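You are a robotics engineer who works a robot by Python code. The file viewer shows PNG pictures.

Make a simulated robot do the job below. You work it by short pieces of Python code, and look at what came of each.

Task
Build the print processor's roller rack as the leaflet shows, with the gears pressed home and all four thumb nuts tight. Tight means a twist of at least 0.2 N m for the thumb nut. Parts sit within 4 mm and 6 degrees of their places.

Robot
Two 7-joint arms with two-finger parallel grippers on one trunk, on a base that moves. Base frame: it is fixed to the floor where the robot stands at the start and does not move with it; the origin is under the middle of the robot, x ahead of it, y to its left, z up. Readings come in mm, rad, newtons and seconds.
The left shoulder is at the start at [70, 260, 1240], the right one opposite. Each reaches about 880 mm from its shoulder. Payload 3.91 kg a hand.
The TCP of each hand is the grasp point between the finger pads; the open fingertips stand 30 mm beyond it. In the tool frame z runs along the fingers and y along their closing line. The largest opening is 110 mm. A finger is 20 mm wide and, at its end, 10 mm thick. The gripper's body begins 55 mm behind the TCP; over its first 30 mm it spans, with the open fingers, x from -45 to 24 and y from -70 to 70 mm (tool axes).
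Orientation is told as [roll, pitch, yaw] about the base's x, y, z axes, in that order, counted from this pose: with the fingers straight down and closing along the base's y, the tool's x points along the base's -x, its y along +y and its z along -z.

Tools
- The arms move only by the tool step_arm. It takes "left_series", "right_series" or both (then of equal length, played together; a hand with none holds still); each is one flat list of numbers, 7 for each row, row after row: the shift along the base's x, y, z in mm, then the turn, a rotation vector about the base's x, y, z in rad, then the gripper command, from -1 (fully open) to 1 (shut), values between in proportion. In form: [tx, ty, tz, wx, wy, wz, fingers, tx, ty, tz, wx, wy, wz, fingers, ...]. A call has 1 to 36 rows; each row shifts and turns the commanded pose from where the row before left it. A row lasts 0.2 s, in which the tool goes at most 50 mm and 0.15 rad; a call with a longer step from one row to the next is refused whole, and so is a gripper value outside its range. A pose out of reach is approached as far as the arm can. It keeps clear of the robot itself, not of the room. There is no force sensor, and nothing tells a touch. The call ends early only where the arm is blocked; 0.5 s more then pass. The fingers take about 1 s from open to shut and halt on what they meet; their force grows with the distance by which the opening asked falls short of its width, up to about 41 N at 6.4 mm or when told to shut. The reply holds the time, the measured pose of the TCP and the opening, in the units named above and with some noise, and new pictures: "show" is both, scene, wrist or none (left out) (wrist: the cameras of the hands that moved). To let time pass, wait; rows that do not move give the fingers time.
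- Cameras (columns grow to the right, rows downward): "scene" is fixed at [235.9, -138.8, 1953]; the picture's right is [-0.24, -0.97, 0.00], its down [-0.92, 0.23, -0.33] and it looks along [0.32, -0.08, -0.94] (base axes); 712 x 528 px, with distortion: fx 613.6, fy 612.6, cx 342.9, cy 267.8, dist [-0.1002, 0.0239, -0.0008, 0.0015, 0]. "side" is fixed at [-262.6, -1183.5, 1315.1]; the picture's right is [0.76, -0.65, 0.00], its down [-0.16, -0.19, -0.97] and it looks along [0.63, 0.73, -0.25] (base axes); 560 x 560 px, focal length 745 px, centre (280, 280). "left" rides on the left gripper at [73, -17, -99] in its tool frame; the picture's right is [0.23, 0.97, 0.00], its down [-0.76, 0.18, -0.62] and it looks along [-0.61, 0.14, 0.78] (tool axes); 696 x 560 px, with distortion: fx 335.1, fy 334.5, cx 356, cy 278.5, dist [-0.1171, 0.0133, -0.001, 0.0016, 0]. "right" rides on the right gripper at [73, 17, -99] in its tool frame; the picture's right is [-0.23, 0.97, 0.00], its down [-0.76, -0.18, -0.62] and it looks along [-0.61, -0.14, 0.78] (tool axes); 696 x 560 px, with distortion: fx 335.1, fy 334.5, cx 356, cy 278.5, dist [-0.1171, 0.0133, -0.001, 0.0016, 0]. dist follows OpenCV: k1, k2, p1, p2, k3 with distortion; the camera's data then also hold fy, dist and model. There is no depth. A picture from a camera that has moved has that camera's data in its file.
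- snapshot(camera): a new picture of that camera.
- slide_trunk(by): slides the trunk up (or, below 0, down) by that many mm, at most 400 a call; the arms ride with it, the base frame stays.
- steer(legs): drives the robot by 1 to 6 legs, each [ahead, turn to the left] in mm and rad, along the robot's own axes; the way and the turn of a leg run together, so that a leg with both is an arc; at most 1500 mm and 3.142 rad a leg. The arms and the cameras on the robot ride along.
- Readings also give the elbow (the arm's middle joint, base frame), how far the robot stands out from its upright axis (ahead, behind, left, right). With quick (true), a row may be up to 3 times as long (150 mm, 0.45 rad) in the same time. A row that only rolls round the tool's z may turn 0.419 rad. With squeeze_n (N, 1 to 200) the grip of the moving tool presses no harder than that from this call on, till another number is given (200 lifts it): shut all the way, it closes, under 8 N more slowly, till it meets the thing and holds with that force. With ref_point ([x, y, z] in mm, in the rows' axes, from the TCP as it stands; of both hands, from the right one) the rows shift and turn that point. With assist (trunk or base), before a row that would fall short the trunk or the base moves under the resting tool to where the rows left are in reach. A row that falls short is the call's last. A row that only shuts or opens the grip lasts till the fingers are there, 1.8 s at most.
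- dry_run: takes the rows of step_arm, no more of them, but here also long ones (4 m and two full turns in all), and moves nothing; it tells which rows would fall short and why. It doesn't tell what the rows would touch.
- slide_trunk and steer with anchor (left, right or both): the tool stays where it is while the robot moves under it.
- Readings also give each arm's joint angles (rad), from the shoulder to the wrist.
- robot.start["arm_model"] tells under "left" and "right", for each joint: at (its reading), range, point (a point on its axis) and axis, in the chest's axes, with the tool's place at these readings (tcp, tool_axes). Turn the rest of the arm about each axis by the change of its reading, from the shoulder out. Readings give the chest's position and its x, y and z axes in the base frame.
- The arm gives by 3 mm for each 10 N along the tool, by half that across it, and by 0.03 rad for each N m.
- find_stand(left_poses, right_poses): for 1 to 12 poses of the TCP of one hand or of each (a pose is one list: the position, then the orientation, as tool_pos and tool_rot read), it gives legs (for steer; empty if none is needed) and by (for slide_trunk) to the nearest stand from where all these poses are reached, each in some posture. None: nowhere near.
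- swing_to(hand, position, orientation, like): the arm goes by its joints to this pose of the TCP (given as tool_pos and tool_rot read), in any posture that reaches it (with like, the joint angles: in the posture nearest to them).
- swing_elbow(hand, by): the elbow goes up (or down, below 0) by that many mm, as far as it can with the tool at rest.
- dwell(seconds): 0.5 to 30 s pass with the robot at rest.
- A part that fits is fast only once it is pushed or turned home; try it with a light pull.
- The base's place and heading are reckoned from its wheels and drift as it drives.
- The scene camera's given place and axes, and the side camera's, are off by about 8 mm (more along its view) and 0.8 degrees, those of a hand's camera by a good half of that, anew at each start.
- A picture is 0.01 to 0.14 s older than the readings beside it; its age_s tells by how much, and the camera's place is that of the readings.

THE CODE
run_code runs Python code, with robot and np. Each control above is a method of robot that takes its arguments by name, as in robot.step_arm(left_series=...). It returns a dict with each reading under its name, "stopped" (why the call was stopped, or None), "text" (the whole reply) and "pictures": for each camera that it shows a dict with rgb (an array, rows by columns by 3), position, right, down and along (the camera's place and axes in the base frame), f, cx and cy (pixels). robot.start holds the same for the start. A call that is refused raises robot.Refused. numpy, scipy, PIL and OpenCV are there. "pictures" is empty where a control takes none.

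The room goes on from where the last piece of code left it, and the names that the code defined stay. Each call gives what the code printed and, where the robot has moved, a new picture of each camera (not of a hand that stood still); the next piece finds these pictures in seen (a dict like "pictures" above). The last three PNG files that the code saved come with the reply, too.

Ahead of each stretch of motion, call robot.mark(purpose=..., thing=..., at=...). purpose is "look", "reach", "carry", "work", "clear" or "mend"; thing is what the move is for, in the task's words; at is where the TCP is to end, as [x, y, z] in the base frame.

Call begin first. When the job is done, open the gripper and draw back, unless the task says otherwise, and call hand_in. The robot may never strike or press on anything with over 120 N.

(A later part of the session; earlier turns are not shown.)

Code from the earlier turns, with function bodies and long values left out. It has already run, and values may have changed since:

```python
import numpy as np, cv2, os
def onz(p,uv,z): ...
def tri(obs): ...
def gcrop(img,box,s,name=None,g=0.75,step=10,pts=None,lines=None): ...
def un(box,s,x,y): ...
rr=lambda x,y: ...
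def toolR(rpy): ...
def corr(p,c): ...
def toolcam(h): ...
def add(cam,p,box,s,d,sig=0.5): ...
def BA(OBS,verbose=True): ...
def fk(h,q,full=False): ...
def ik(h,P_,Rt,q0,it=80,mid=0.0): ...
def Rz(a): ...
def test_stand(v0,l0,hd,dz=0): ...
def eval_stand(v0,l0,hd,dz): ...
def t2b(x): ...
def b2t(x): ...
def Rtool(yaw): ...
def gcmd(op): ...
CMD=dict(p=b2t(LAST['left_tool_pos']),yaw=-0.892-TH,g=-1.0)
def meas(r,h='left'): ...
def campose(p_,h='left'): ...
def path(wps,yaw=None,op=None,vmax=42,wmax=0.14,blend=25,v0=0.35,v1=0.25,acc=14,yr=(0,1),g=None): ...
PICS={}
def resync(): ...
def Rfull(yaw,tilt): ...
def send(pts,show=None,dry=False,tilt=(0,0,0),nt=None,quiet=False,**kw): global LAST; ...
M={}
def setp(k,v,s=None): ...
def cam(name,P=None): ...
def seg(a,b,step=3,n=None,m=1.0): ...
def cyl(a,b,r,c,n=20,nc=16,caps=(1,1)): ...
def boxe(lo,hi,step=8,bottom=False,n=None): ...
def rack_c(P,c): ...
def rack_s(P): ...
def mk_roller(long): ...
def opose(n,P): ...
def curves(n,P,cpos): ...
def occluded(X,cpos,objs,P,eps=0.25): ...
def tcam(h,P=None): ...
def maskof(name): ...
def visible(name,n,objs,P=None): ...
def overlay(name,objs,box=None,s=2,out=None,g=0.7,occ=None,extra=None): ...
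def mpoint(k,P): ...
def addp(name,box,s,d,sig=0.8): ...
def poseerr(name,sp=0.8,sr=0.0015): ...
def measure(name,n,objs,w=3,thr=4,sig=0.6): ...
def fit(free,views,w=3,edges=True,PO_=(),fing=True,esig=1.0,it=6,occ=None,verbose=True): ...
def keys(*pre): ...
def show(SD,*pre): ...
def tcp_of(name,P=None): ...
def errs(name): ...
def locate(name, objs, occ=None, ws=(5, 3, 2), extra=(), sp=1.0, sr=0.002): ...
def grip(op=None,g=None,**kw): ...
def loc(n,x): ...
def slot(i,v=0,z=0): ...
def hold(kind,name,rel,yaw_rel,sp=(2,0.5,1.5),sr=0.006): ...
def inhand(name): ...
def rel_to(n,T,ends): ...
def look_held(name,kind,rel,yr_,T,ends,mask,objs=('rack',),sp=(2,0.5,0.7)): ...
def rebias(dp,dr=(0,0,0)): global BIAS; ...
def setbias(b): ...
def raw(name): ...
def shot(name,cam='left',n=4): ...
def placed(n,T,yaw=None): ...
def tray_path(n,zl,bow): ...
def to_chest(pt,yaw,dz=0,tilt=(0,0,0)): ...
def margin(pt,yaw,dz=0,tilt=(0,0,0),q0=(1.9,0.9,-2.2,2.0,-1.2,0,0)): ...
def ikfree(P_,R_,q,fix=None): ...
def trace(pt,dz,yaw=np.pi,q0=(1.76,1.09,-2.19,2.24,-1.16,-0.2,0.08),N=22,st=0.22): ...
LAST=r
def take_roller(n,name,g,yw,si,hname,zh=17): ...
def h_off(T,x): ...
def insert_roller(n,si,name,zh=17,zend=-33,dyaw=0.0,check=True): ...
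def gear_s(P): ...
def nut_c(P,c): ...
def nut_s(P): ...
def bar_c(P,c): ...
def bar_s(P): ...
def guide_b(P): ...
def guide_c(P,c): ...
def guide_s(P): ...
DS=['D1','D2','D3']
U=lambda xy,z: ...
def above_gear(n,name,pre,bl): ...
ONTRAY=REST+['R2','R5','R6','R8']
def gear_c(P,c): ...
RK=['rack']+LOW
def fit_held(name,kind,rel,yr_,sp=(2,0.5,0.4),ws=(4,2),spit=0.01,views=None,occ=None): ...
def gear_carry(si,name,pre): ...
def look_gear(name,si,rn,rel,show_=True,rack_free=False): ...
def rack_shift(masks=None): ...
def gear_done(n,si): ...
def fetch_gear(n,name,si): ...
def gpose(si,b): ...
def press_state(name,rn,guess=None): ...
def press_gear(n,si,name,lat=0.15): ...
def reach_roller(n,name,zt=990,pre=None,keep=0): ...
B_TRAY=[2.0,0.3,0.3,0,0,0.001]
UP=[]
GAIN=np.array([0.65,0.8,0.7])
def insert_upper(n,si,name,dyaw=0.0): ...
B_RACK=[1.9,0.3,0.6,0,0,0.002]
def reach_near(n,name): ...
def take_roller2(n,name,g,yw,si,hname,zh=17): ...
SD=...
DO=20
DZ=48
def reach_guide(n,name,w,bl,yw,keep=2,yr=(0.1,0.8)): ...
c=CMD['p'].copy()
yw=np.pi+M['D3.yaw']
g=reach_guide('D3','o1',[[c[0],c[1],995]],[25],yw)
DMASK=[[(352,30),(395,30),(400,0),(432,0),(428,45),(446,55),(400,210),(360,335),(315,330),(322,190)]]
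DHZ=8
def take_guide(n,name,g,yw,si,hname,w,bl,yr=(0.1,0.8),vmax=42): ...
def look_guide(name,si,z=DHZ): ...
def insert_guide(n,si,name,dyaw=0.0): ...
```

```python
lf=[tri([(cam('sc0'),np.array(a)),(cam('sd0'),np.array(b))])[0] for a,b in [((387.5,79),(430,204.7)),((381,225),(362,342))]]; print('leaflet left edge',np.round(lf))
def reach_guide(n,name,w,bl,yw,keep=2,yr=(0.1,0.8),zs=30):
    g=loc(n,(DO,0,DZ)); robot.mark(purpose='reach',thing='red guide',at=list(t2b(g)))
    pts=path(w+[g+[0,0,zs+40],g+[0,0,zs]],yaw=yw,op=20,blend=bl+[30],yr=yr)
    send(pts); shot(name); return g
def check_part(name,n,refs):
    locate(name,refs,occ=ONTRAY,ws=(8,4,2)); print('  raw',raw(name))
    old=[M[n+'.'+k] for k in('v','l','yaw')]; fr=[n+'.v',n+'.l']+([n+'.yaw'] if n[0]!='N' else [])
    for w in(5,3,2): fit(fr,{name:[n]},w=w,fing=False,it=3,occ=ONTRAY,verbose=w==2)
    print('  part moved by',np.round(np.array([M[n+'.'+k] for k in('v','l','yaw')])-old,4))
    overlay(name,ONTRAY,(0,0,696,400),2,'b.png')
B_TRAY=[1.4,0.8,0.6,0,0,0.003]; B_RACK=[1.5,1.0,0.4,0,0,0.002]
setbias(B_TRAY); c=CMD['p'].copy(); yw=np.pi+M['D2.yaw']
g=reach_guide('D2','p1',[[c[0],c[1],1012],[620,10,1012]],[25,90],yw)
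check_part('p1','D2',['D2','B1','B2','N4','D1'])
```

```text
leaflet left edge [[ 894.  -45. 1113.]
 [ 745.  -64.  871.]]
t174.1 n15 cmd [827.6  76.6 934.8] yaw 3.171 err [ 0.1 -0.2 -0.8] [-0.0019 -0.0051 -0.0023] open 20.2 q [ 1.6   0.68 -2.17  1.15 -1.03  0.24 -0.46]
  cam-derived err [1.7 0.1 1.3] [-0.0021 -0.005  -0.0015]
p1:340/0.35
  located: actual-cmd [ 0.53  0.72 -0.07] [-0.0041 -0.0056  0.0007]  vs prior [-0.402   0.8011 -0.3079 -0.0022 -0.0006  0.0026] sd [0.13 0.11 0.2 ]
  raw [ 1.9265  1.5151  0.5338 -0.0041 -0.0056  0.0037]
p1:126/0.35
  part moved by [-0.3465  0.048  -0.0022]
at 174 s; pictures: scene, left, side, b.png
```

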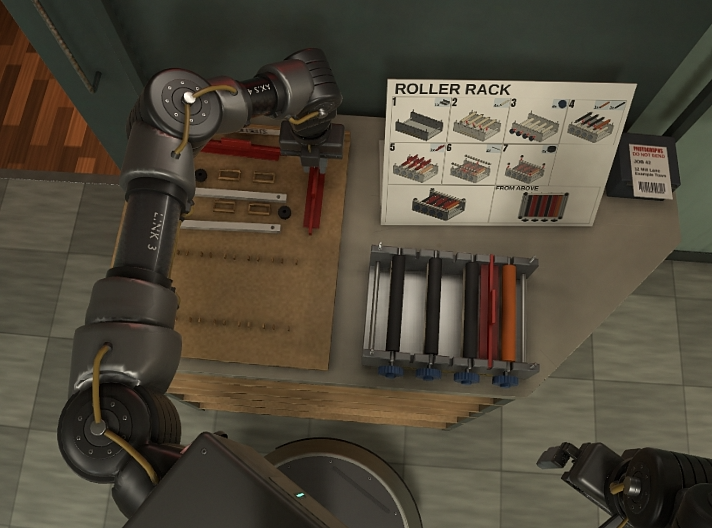

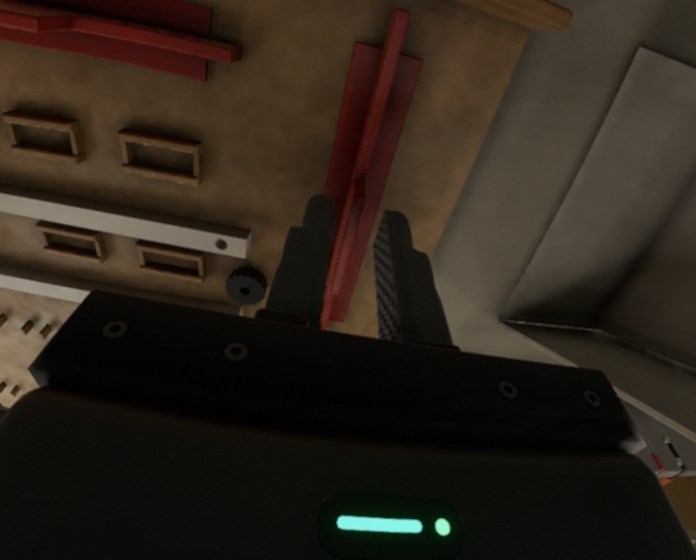

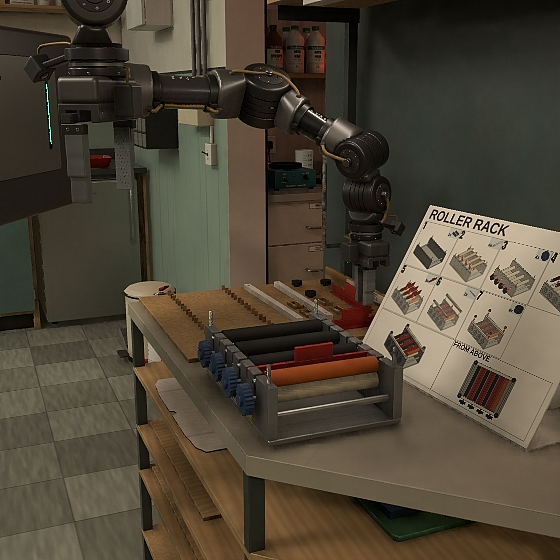

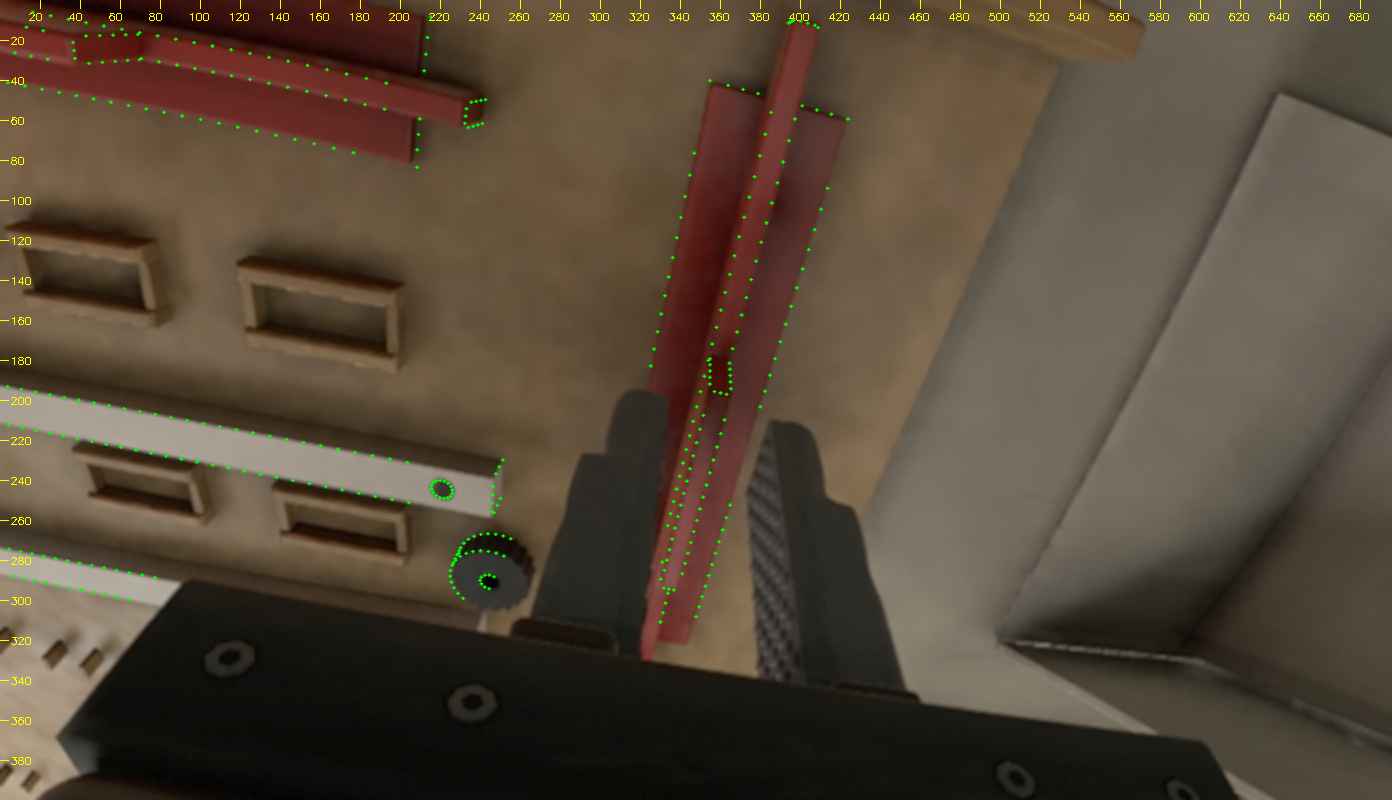

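```python
def take_guide(n,name,yw,si,hname,w,bl,yr=(0.1,0.8),vmax=42):
    g=loc(n,(DO,0,DZ)); e=errs(name); assert np.abs(e[0]).max()<4
    rebias(e[0]*GAIN); send(path([g],yaw=yw,vmax=18,v0=0.6,v1=0.4)+[(*g,yw,1.0),(*g,yw,1.0)]); assert 2<LAST['left_opening']<6.5
    h=slot(si,DO,DHZ+DZ); robot.mark(purpose='carry',thing='red guide',at=list(t2b(slot(si,DO,-17+DZ)))); setbias(B_RACK); c=CMD['p']
    send(path([[c[0],c[1],w[0][2]]]+w[1:]+[[h[0],h[1],1026],h],yaw=np.pi+M['rack.yaw'],blend=bl+[20],yr=yr,vmax=vmax)); shot(hname)
    look_guide(hname,si)
take_guide('D2','p1',np.pi+M['D2.yaw'],3,'p2',[[0,0,975],[620,50,1026]],[40,80])
```

```text
t175.8 n4 cmd [827.2  76.6 904.8] yaw 3.169 err [ 1.  -1.  -0.4] [ 0.0001 -0.004  -0.0021] open 4.8 q [ 1.53  0.66 -2.17  1.09 -0.99  0.24 -0.48]
t179.7 n15 cmd [ 590.3 -197.4  992. ] yaw 3.159 err [-1.3 -1.1 -1. ] [ 0.003  -0.0009  0.0002] open 4.8 q [ 1.66  0.16 -1.96  1.55 -1.2   0.1   0.39]
  cam-derived err [-1.2  0.3  0.9] [ 0.0036 -0.0008  0.0019]
p2:131/0.28
  located: actual-cmd [-0.69 -0.3   0.6 ] [ 0.003  -0.0024  0.0014]  vs prior [ 0.5589  0.0868  0.6426 -0.0003 -0.0015  0.0004] sd [0.14 0.19 0.38]
p2:62/0.28
  in hand [array([-20.484,   0.432,  47.959]), array([-0.003, -0.002, -0.001])]
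   end (95, 0, 0) off [93.94 -0.38  8.62]
   end (-95, 0, 0) off [-96.06  -0.83   8.57]
  raw [ 0.8121  0.7007  1.0029  0.003  -0.0024  0.0034]
at 180 s; pictures: scene, left, side, a.png
```

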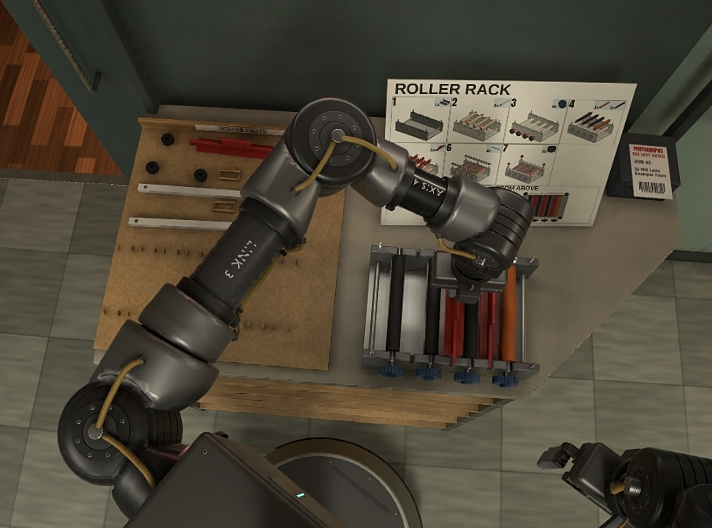

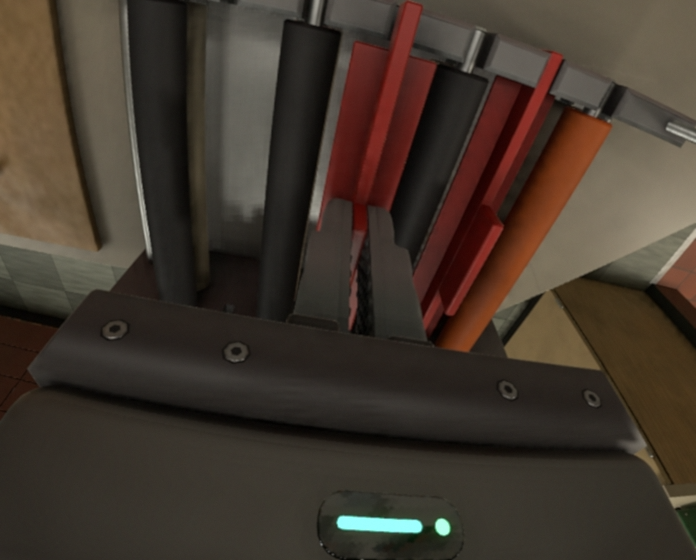

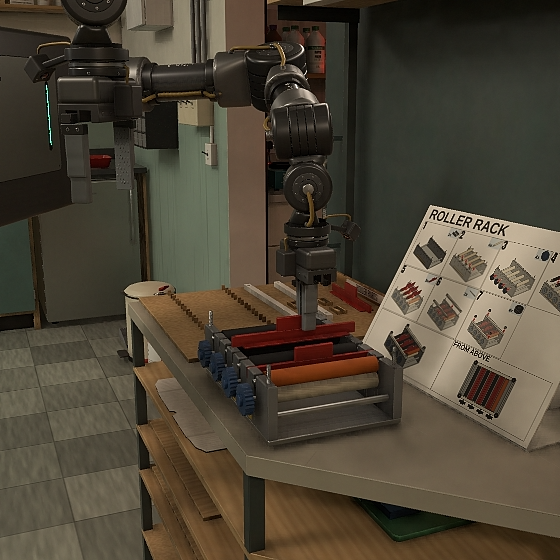

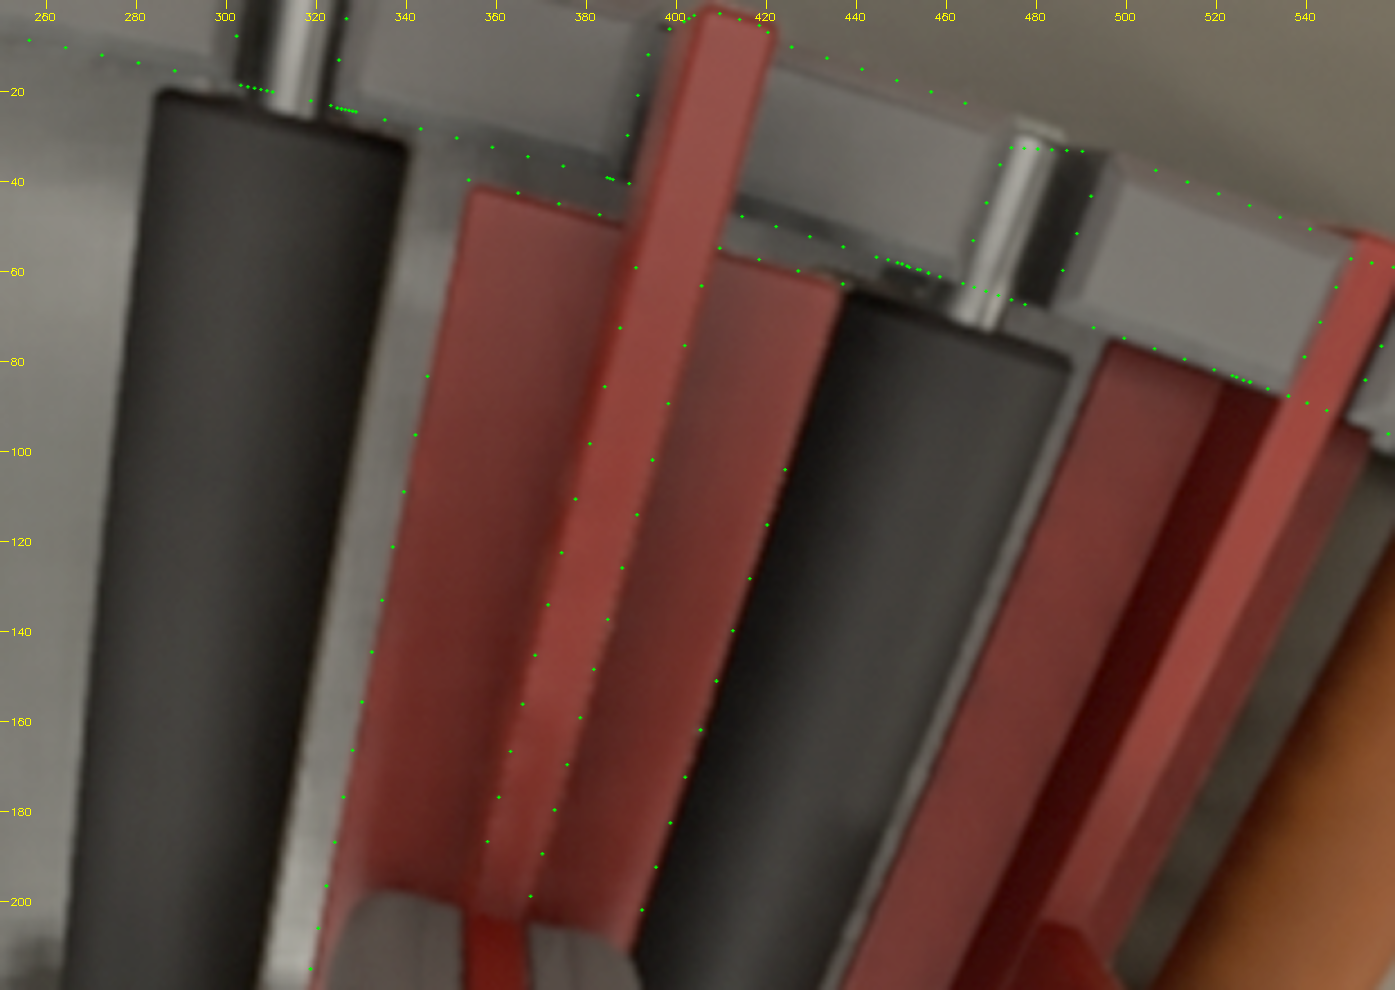

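```python
insert_guide('D2',3,'p3')
sc=cam('sc0')
print('table back edge',onz(sc,[(170,105),(250,109),(370,117)],850).round(0))
print('rim',tri([(sc,un((90,105),4,196,55)),(cam('sd0'),un((130,255),5,980,60))]))
gcrop(PICS['sc0']['rgb'],(100,50,400,160),4,'b.png',g=0.5)
```

```text
t180.9 n4 cmd [ 590.3 -197.4  980. ] yaw 3.159 err [ 0.8  0.1 -1. ] [ 0.001  -0.001  -0.0018] open 4.8 q [ 1.64  0.16 -1.97  1.53 -1.19  0.08  0.38]
  cam-derived err [-0.7  0.8  1.8] [ 0.0034 -0.0008 -0.0006]
p3:97/0.50
  located: actual-cmd [1.02 0.56 0.87] [ 0.002  -0.0012 -0.0007]  vs prior [ 0.9613  0.1314  0.4609 -0.0002 -0.0003  0.0005] sd [0.13 0.18 0.34]
p3:63/0.32
  in hand [array([-20.511,   0.382,  48.084]), array([-0.002, -0.001, -0.001])]
   end (95, 0, 0) off [95.58  0.29 -3.22]
   end (-95, 0, 0) off [-94.42   0.25  -3.26]
  raw [ 1.789   1.0702  1.6918  0.002  -0.0012  0.0013]
t181.8 n3 cmd [ 590.3 -197.4  967. ] yaw 3.159 err [ 1.3 -0.8 -1.6] [ 0.     -0.002   0.0012] open 4.8 q [ 1.62  0.15 -1.98  1.51 -1.17  0.06  0.37]
  cam-derived err [ 1.6  1.4 -1.3] [ 0.0001 -0.0049 -0.0008]
p3b:95/0.33
  located: actual-cmd [ 0.9   0.7  -0.72] [-0.0004 -0.0038 -0.0005]  vs prior [-0.5755  0.4204  0.7365 -0.0005 -0.0003 -0.0007] sd [0.09 0.16 0.31]
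p3b:64/0.38
  in hand [array([-20.619,   0.38 ,  48.313]), array([ 0.   , -0.004,  0.001])]
   end (95, 0, 0) off [ 95.48   0.2  -18.16]
   end (-95, 0, 0) off [-94.52   0.39 -18.06]
  raw [ 1.9004  1.324   0.6333 -0.0004 -0.0038  0.0015]
t182.6 n1 cmd [ 590.3 -197.4  967. ] yaw 3.159 err [ 2.4  0.1 -2.6] [ 0.     -0.002   0.0012] open 20.4 q [ 1.62  0.15 -1.98  1.52 -1.17  0.06  0.37]
table back edge [[976. 412. 850.]
 [982. 238. 850.]
 [988. -17. 850.]]
rim (array([913.0783358 , 455.37932412, 886.79961631]), [array([-0.2,  0.6]), array([ 0.5, -0.2])])
at 183 s; pictures: scene, left, side, a.png, b.png
```

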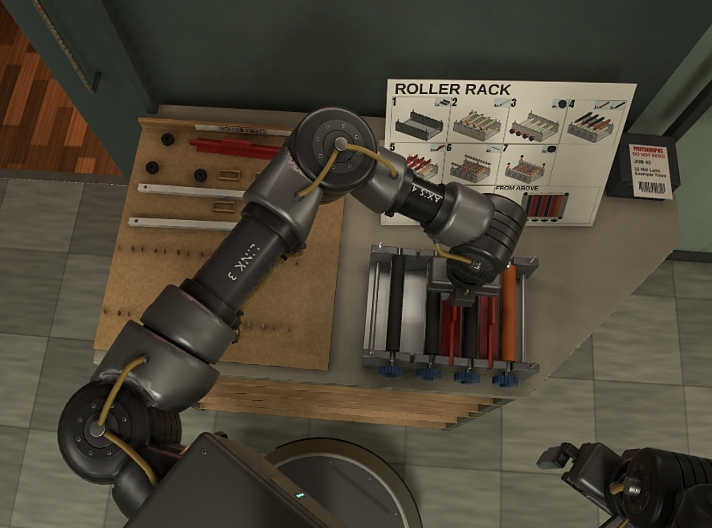

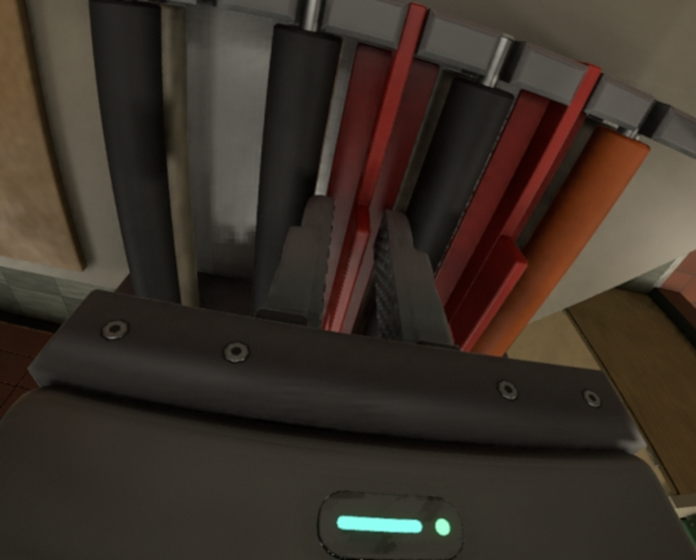

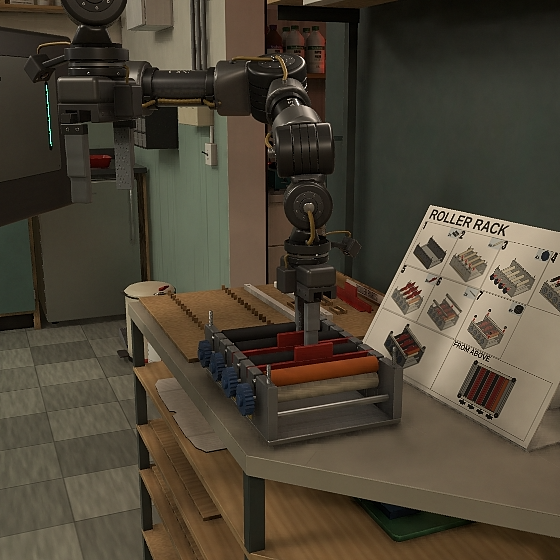

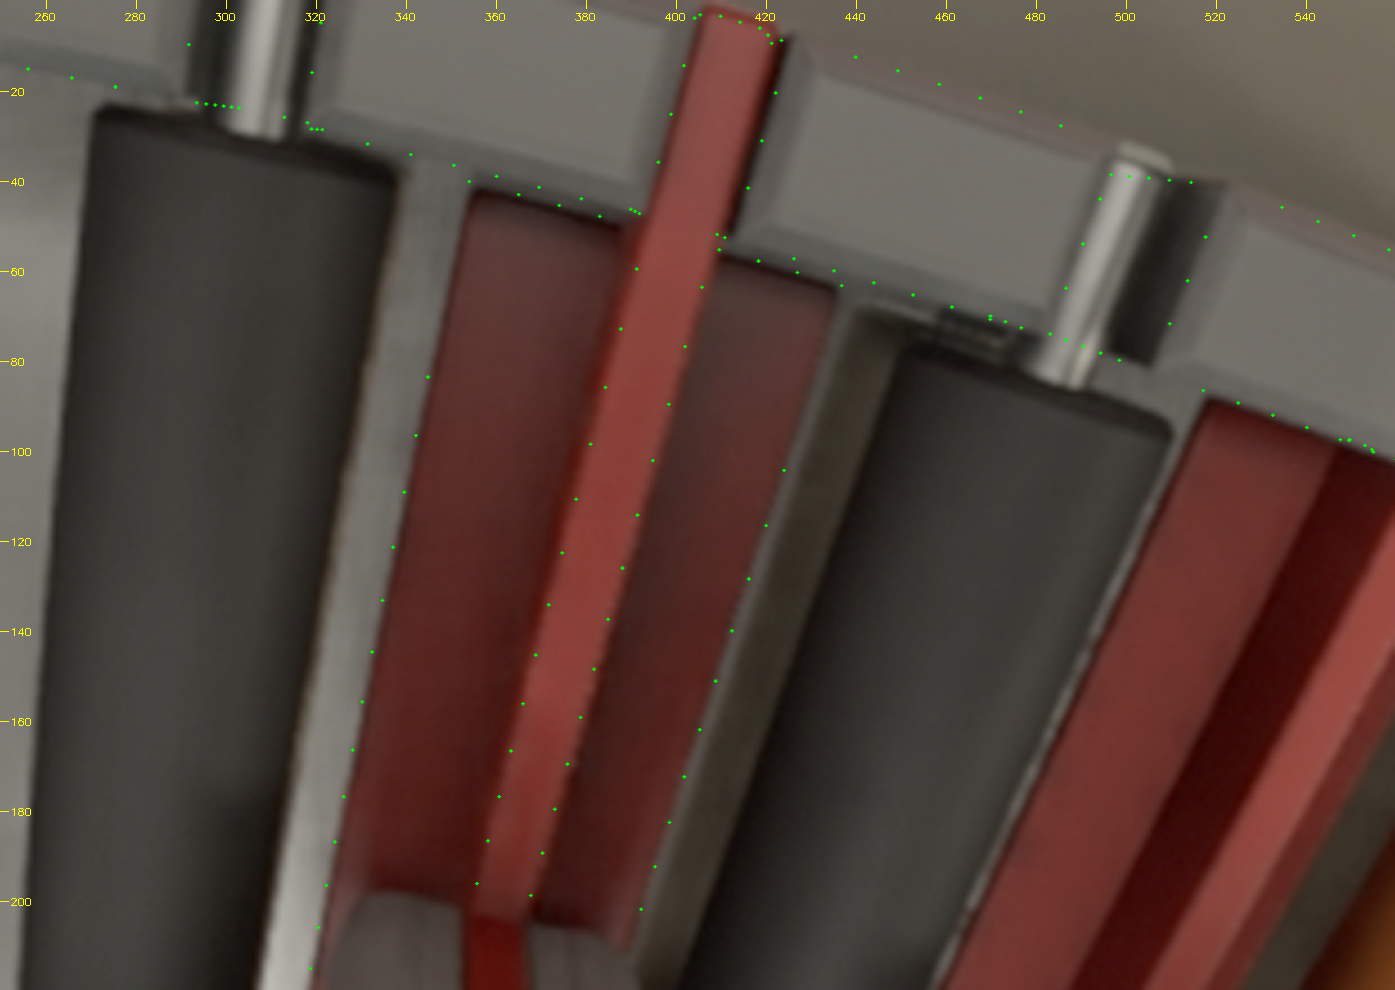

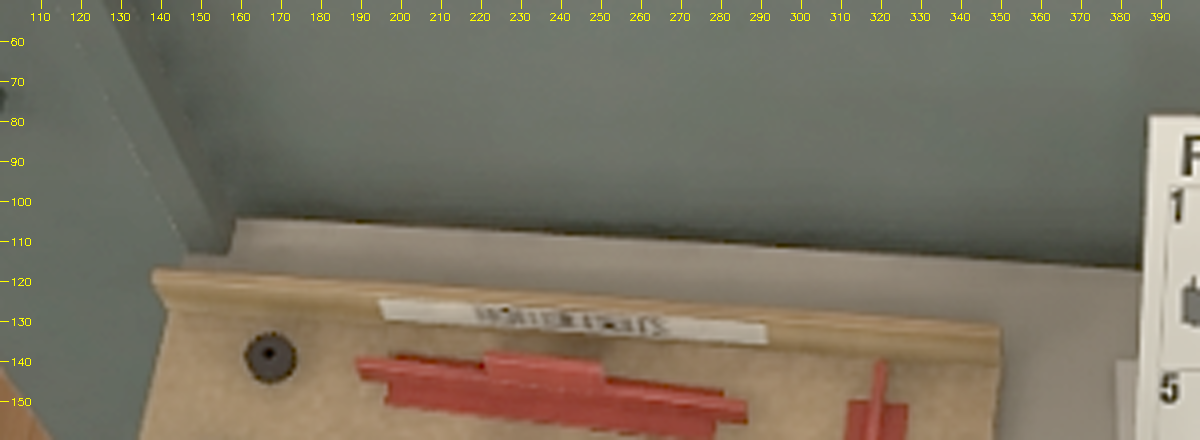

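```python
setbias(B_TRAY); c=CMD['p'].copy(); yw=np.pi+M['D1.yaw']
g=reach_guide('D1','q1',[[c[0],c[1],1012],[640,40,1012]],[25,100],yw,yr=(0.12,0.76))
check_part('q1','D1',['D1','B1','B2','N4','N3'])
```

```text
t187.0 n19 cmd [878.9 263.5 934.8] yaw 4.683 err [ 0.2  1.6 -0.7] [0.0001 0.004  0.0027] open 20.4 q [ 1.5   0.87 -2.12  0.75 -1.1   0.39  0.52]
  cam-derived err [-1.   1.9  0.5] [0.0011 0.0043 0.0038]
q1:315/0.44
  located: actual-cmd [-2.29  2.05 -1.35] [0.0006 0.0023 0.002 ]  vs prior [-1.869   0.31   -1.227   0.     -0.0018 -0.0012] sd [0.11 0.15 0.21]
  raw [-0.889   2.8502 -0.748   0.0006  0.0023  0.005 ]
q1:135/0.39
  part moved by [ 0.105   1.0615 -0.0031]
at 187 s; pictures: scene, left, side, b.png
```

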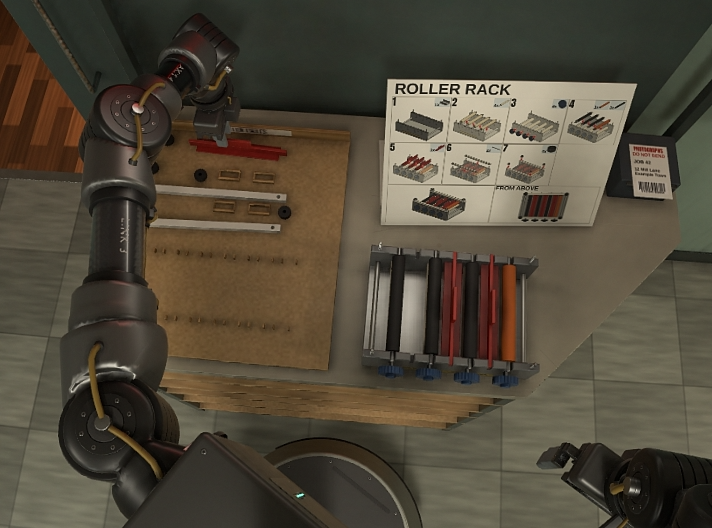

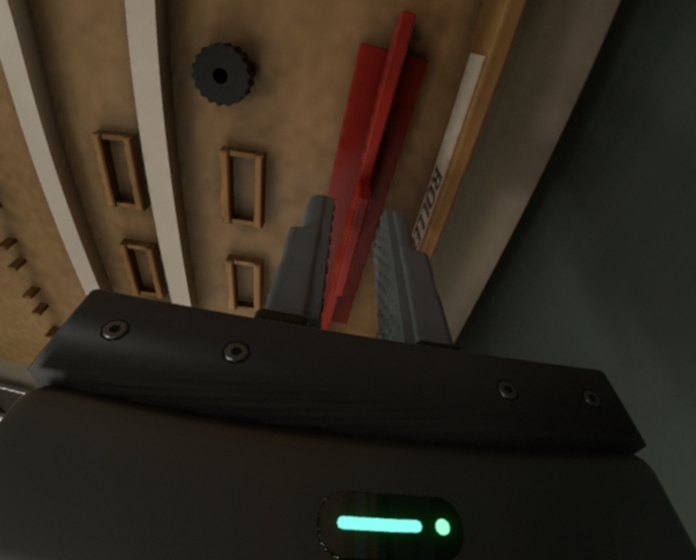

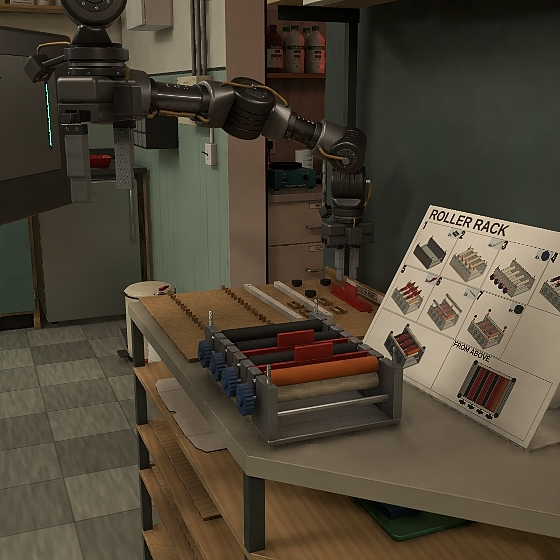

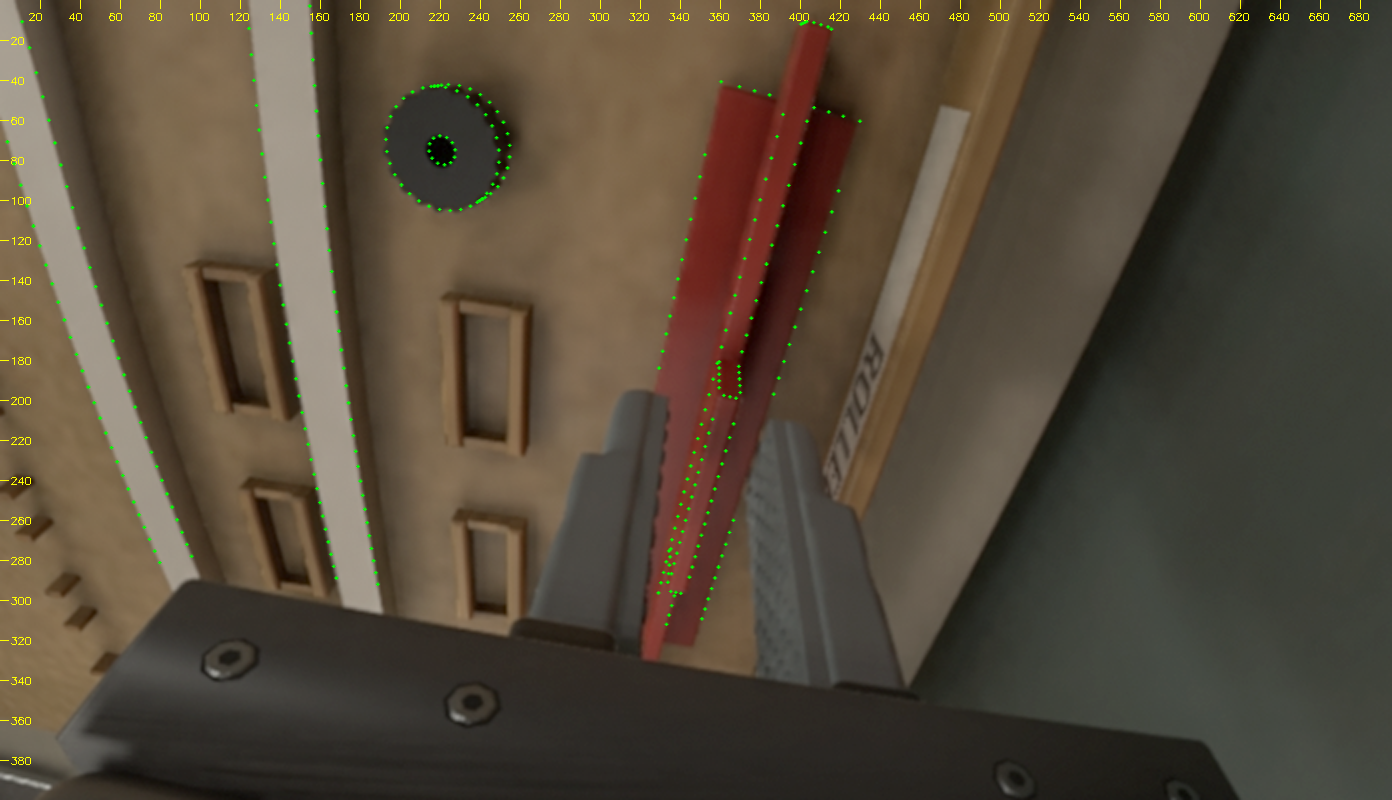

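```python
take_guide('D1','q1',np.pi+M['D1.yaw'],1,'q2',[[0,0,975],[630,80,1026]],[40,90],yr=(0.18,0.86))
```

```text
t188.6 n4 cmd [879.1 264.6 904.8] yaw 4.680 err [ 2.8 -0.8 -0.6] [0.0001 0.004  0.0068] open 5.2 q [ 1.45  0.83 -2.2   0.7  -1.    0.47  0.56]
t192.6 n18 cmd [ 589.1 -131.5  992. ] yaw 3.159 err [ 0.8  0.9 -1.3] [0.     0.     0.0032] open 5.0 q [ 1.67  0.33 -1.96  1.79 -1.21  0.02  0.45]
  cam-derived err [ 0.7  2.6 -0.6] [ 0.0008 -0.0002  0.0025]
q2:121/0.26
  located: actual-cmd [0.71 2.22 0.09] [ 0.     -0.0009  0.0032]  vs prior [-0.0113  0.503   1.0318 -0.0004 -0.0008  0.0004] sd [0.14 0.19 0.34]
q2:62/0.22
  in hand [array([-20.283,   0.372,  48.299]), array([-0.   , -0.001, -0.   ])]
   end (95, 0, 0) off [95.5   2.08  7.73]
   end (-95, 0, 0) off [-94.49   1.45   7.82]
  raw [ 2.2057  3.2182  0.4887  0.     -0.0009  0.0052]
at 193 s; pictures: scene, left, side, a.png
```

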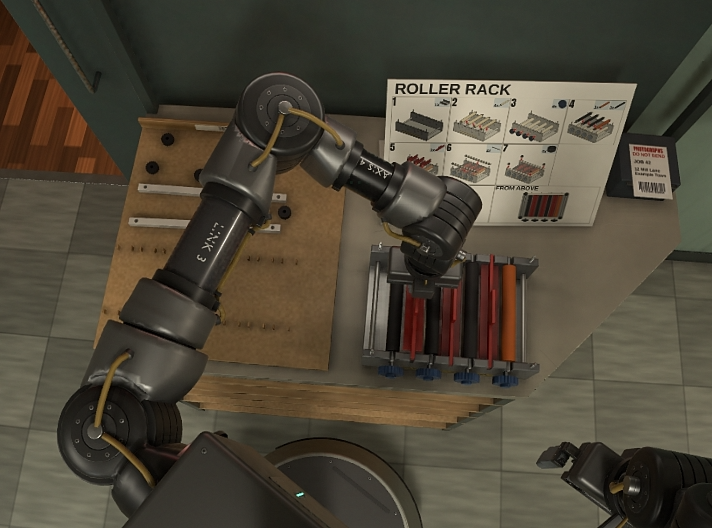

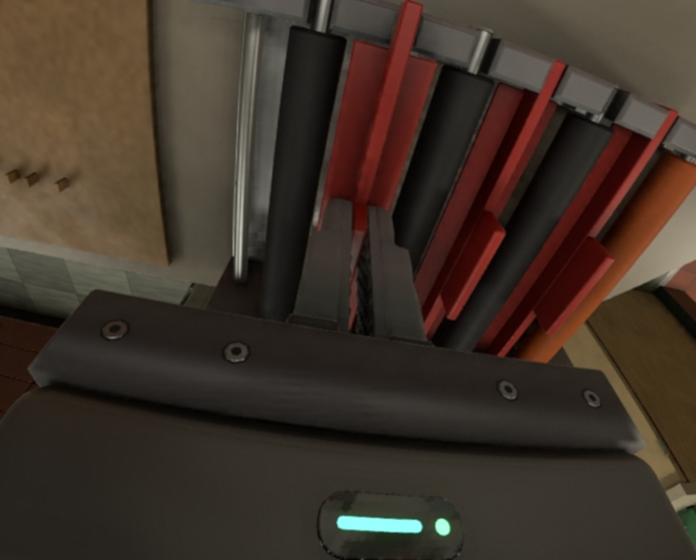

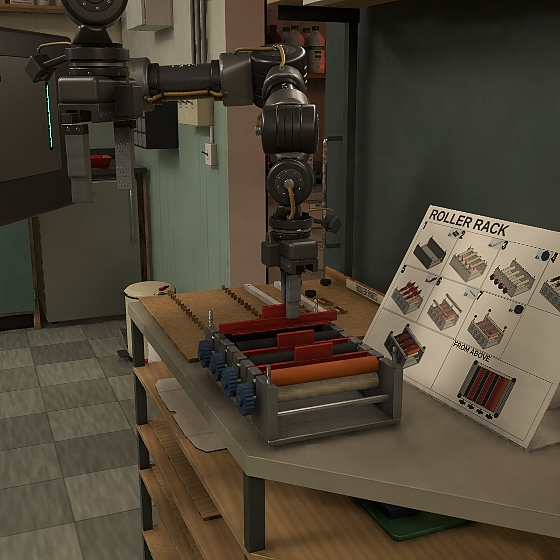

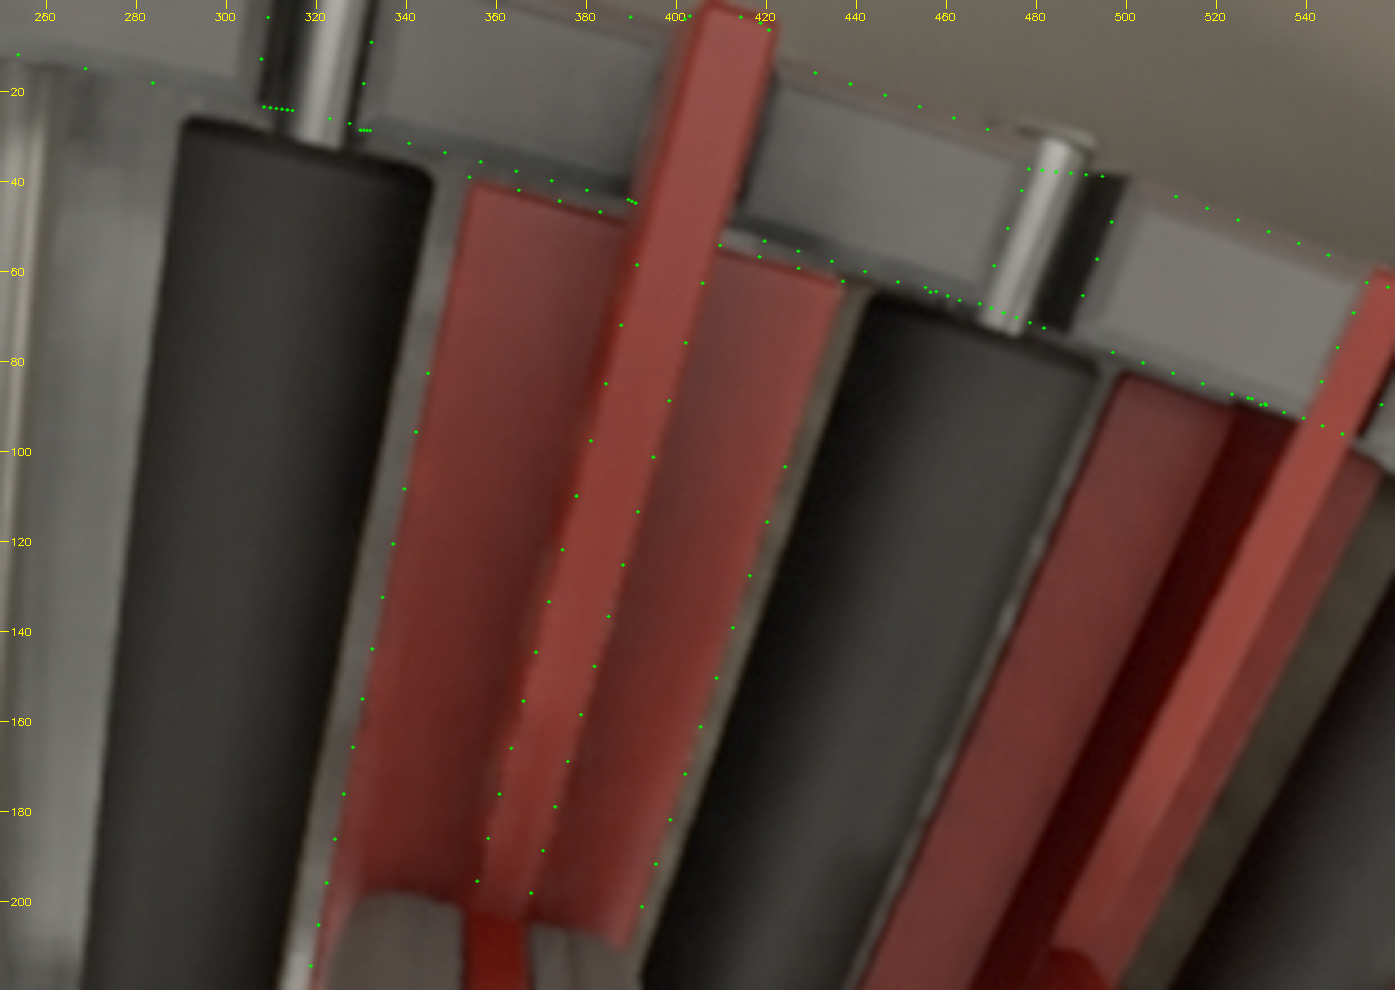

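```python
insert_guide('D1',1,'q3',dyaw=0.001)
BO=66; BZ=20.3; M['bar.h']=12; M['B1.z']=868.7; M['B2.z']=868.7
def reach_bar(n,name,w,bl,yr=(0.1,0.8),zs=20,keep=2):
    g=loc(n,(0,BO,BZ)); robot.mark(purpose='reach',thing='clamp bar',at=list(t2b(g)))
    pts=path(w+[g+[0,0,zs+45],g+[0,0,zs]],yaw=1.5*np.pi+M[n+'.yaw'],op=28,blend=bl+[35],yr=yr)
    pts=[p_[:4]+((CMD['g'],) if i<keep else (p_[4],)) for i,p_ in enumerate(pts)]
    send(pts); shot(name); return g
setbias([0.8,1.5,0,0,0,0.003]); c=CMD['p'].copy()
g=reach_bar('B1','r1',[[c[0],c[1],1012],[630,60,1005]],[25,80])
check_part('r1','B1',['B1','B2','N3','N2'])
```

```text
t194.3 n4 cmd [ 589.1 -131.5  980. ] yaw 3.159 err [-0.4 -1.2  0.1] [ 0.0031 -0.0039  0.0002] open 5.0 q [ 1.65  0.32 -1.96  1.77 -1.2   0.    0.44]
  cam-derived err [-0.8  0.6  2.5] [ 0.0045 -0.0031  0.0001]
q3:134/0.19
  located: actual-cmd [-0.47 -0.37  1.26] [ 0.0037 -0.0044  0.0008]  vs prior [ 0.1562 -0.0368 -0.0569 -0.0001 -0.0009  0.0007] sd [0.11 0.18 0.33]
q3:60/0.28
  in hand [array([-20.266,   0.306,  47.978]), array([-0.004, -0.004,  0.001])]
   end (95, 0, 0) off [94.48 -0.54 -2.78]
   end (-95, 0, 0) off [-95.52  -0.48  -2.84]
  raw [ 1.3647  2.1964  1.4951  0.0037 -0.0044  0.0038]
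t195.3 n3 cmd [ 589.1 -131.5  967. ] yaw 3.159 err [-0.7 -0.9 -1.6] [0.006  0.0001 0.0012] open 5.0 q [ 1.62  0.31 -1.97  1.75 -1.19 -0.02  0.42]
  cam-derived err [-1.9  1.3  0.5] [ 0.0052 -0.0002  0.0003]
q3b:116/0.25
  located: actual-cmd [-0.97 -0.55  0.41] [ 0.0051 -0.0012  0.0009]  vs prior [ 0.3359 -0.7414  0.9487 -0.0006 -0.0012  0.0002] sd [0.09 0.27 0.45]
q3b:60/0.35
  in hand [array([-20.237,   0.502,  47.052]), array([-0.005, -0.   , -0.   ])]
   end (95, 0, 0) off [ 93.84  -0.68 -15.55]
   end (-95, 0, 0) off [-96.16  -0.95 -15.78]
  raw [ 0.6517  1.8106  1.4829  0.0051 -0.0012  0.0039]
t196.7 n1 cmd [ 589.1 -131.5  967. ] yaw 3.159 err [-0.4 -1.8 -0.1] [-0.005   0.0009  0.0022] open 20.2 q [ 1.62  0.32 -1.97  1.75 -1.18 -0.02  0.42]
t201.4 n18 cmd [699.8 347.3 909. ] yaw 4.766 err [ 1.4 -1.7  1.1] [0.0047 0.0053 0.0011] open 28.1 q [ 1.51  1.44 -2.05  1.68 -1.04 -0.06  0.82]
  cam-derived err [-1.3 -0.6  1. ] [0.0057 0.003  0.001 ]
r1:242/0.36
  located: actual-cmd [-1.07 -0.77  0.09] [0.0047 0.0042 0.0015]  vs prior [-1.0961  0.4159 -0.9813 -0.0005  0.0001  0.0005] sd [0.09 0.16 0.25]
  raw [-0.2697  0.7339  0.0868  0.0047  0.0042  0.0045]
r1:62/0.39
  part moved by [-0.0087  0.0067  0.0019]
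at 201 s; pictures: scene, left, side, a.png, b.png
```

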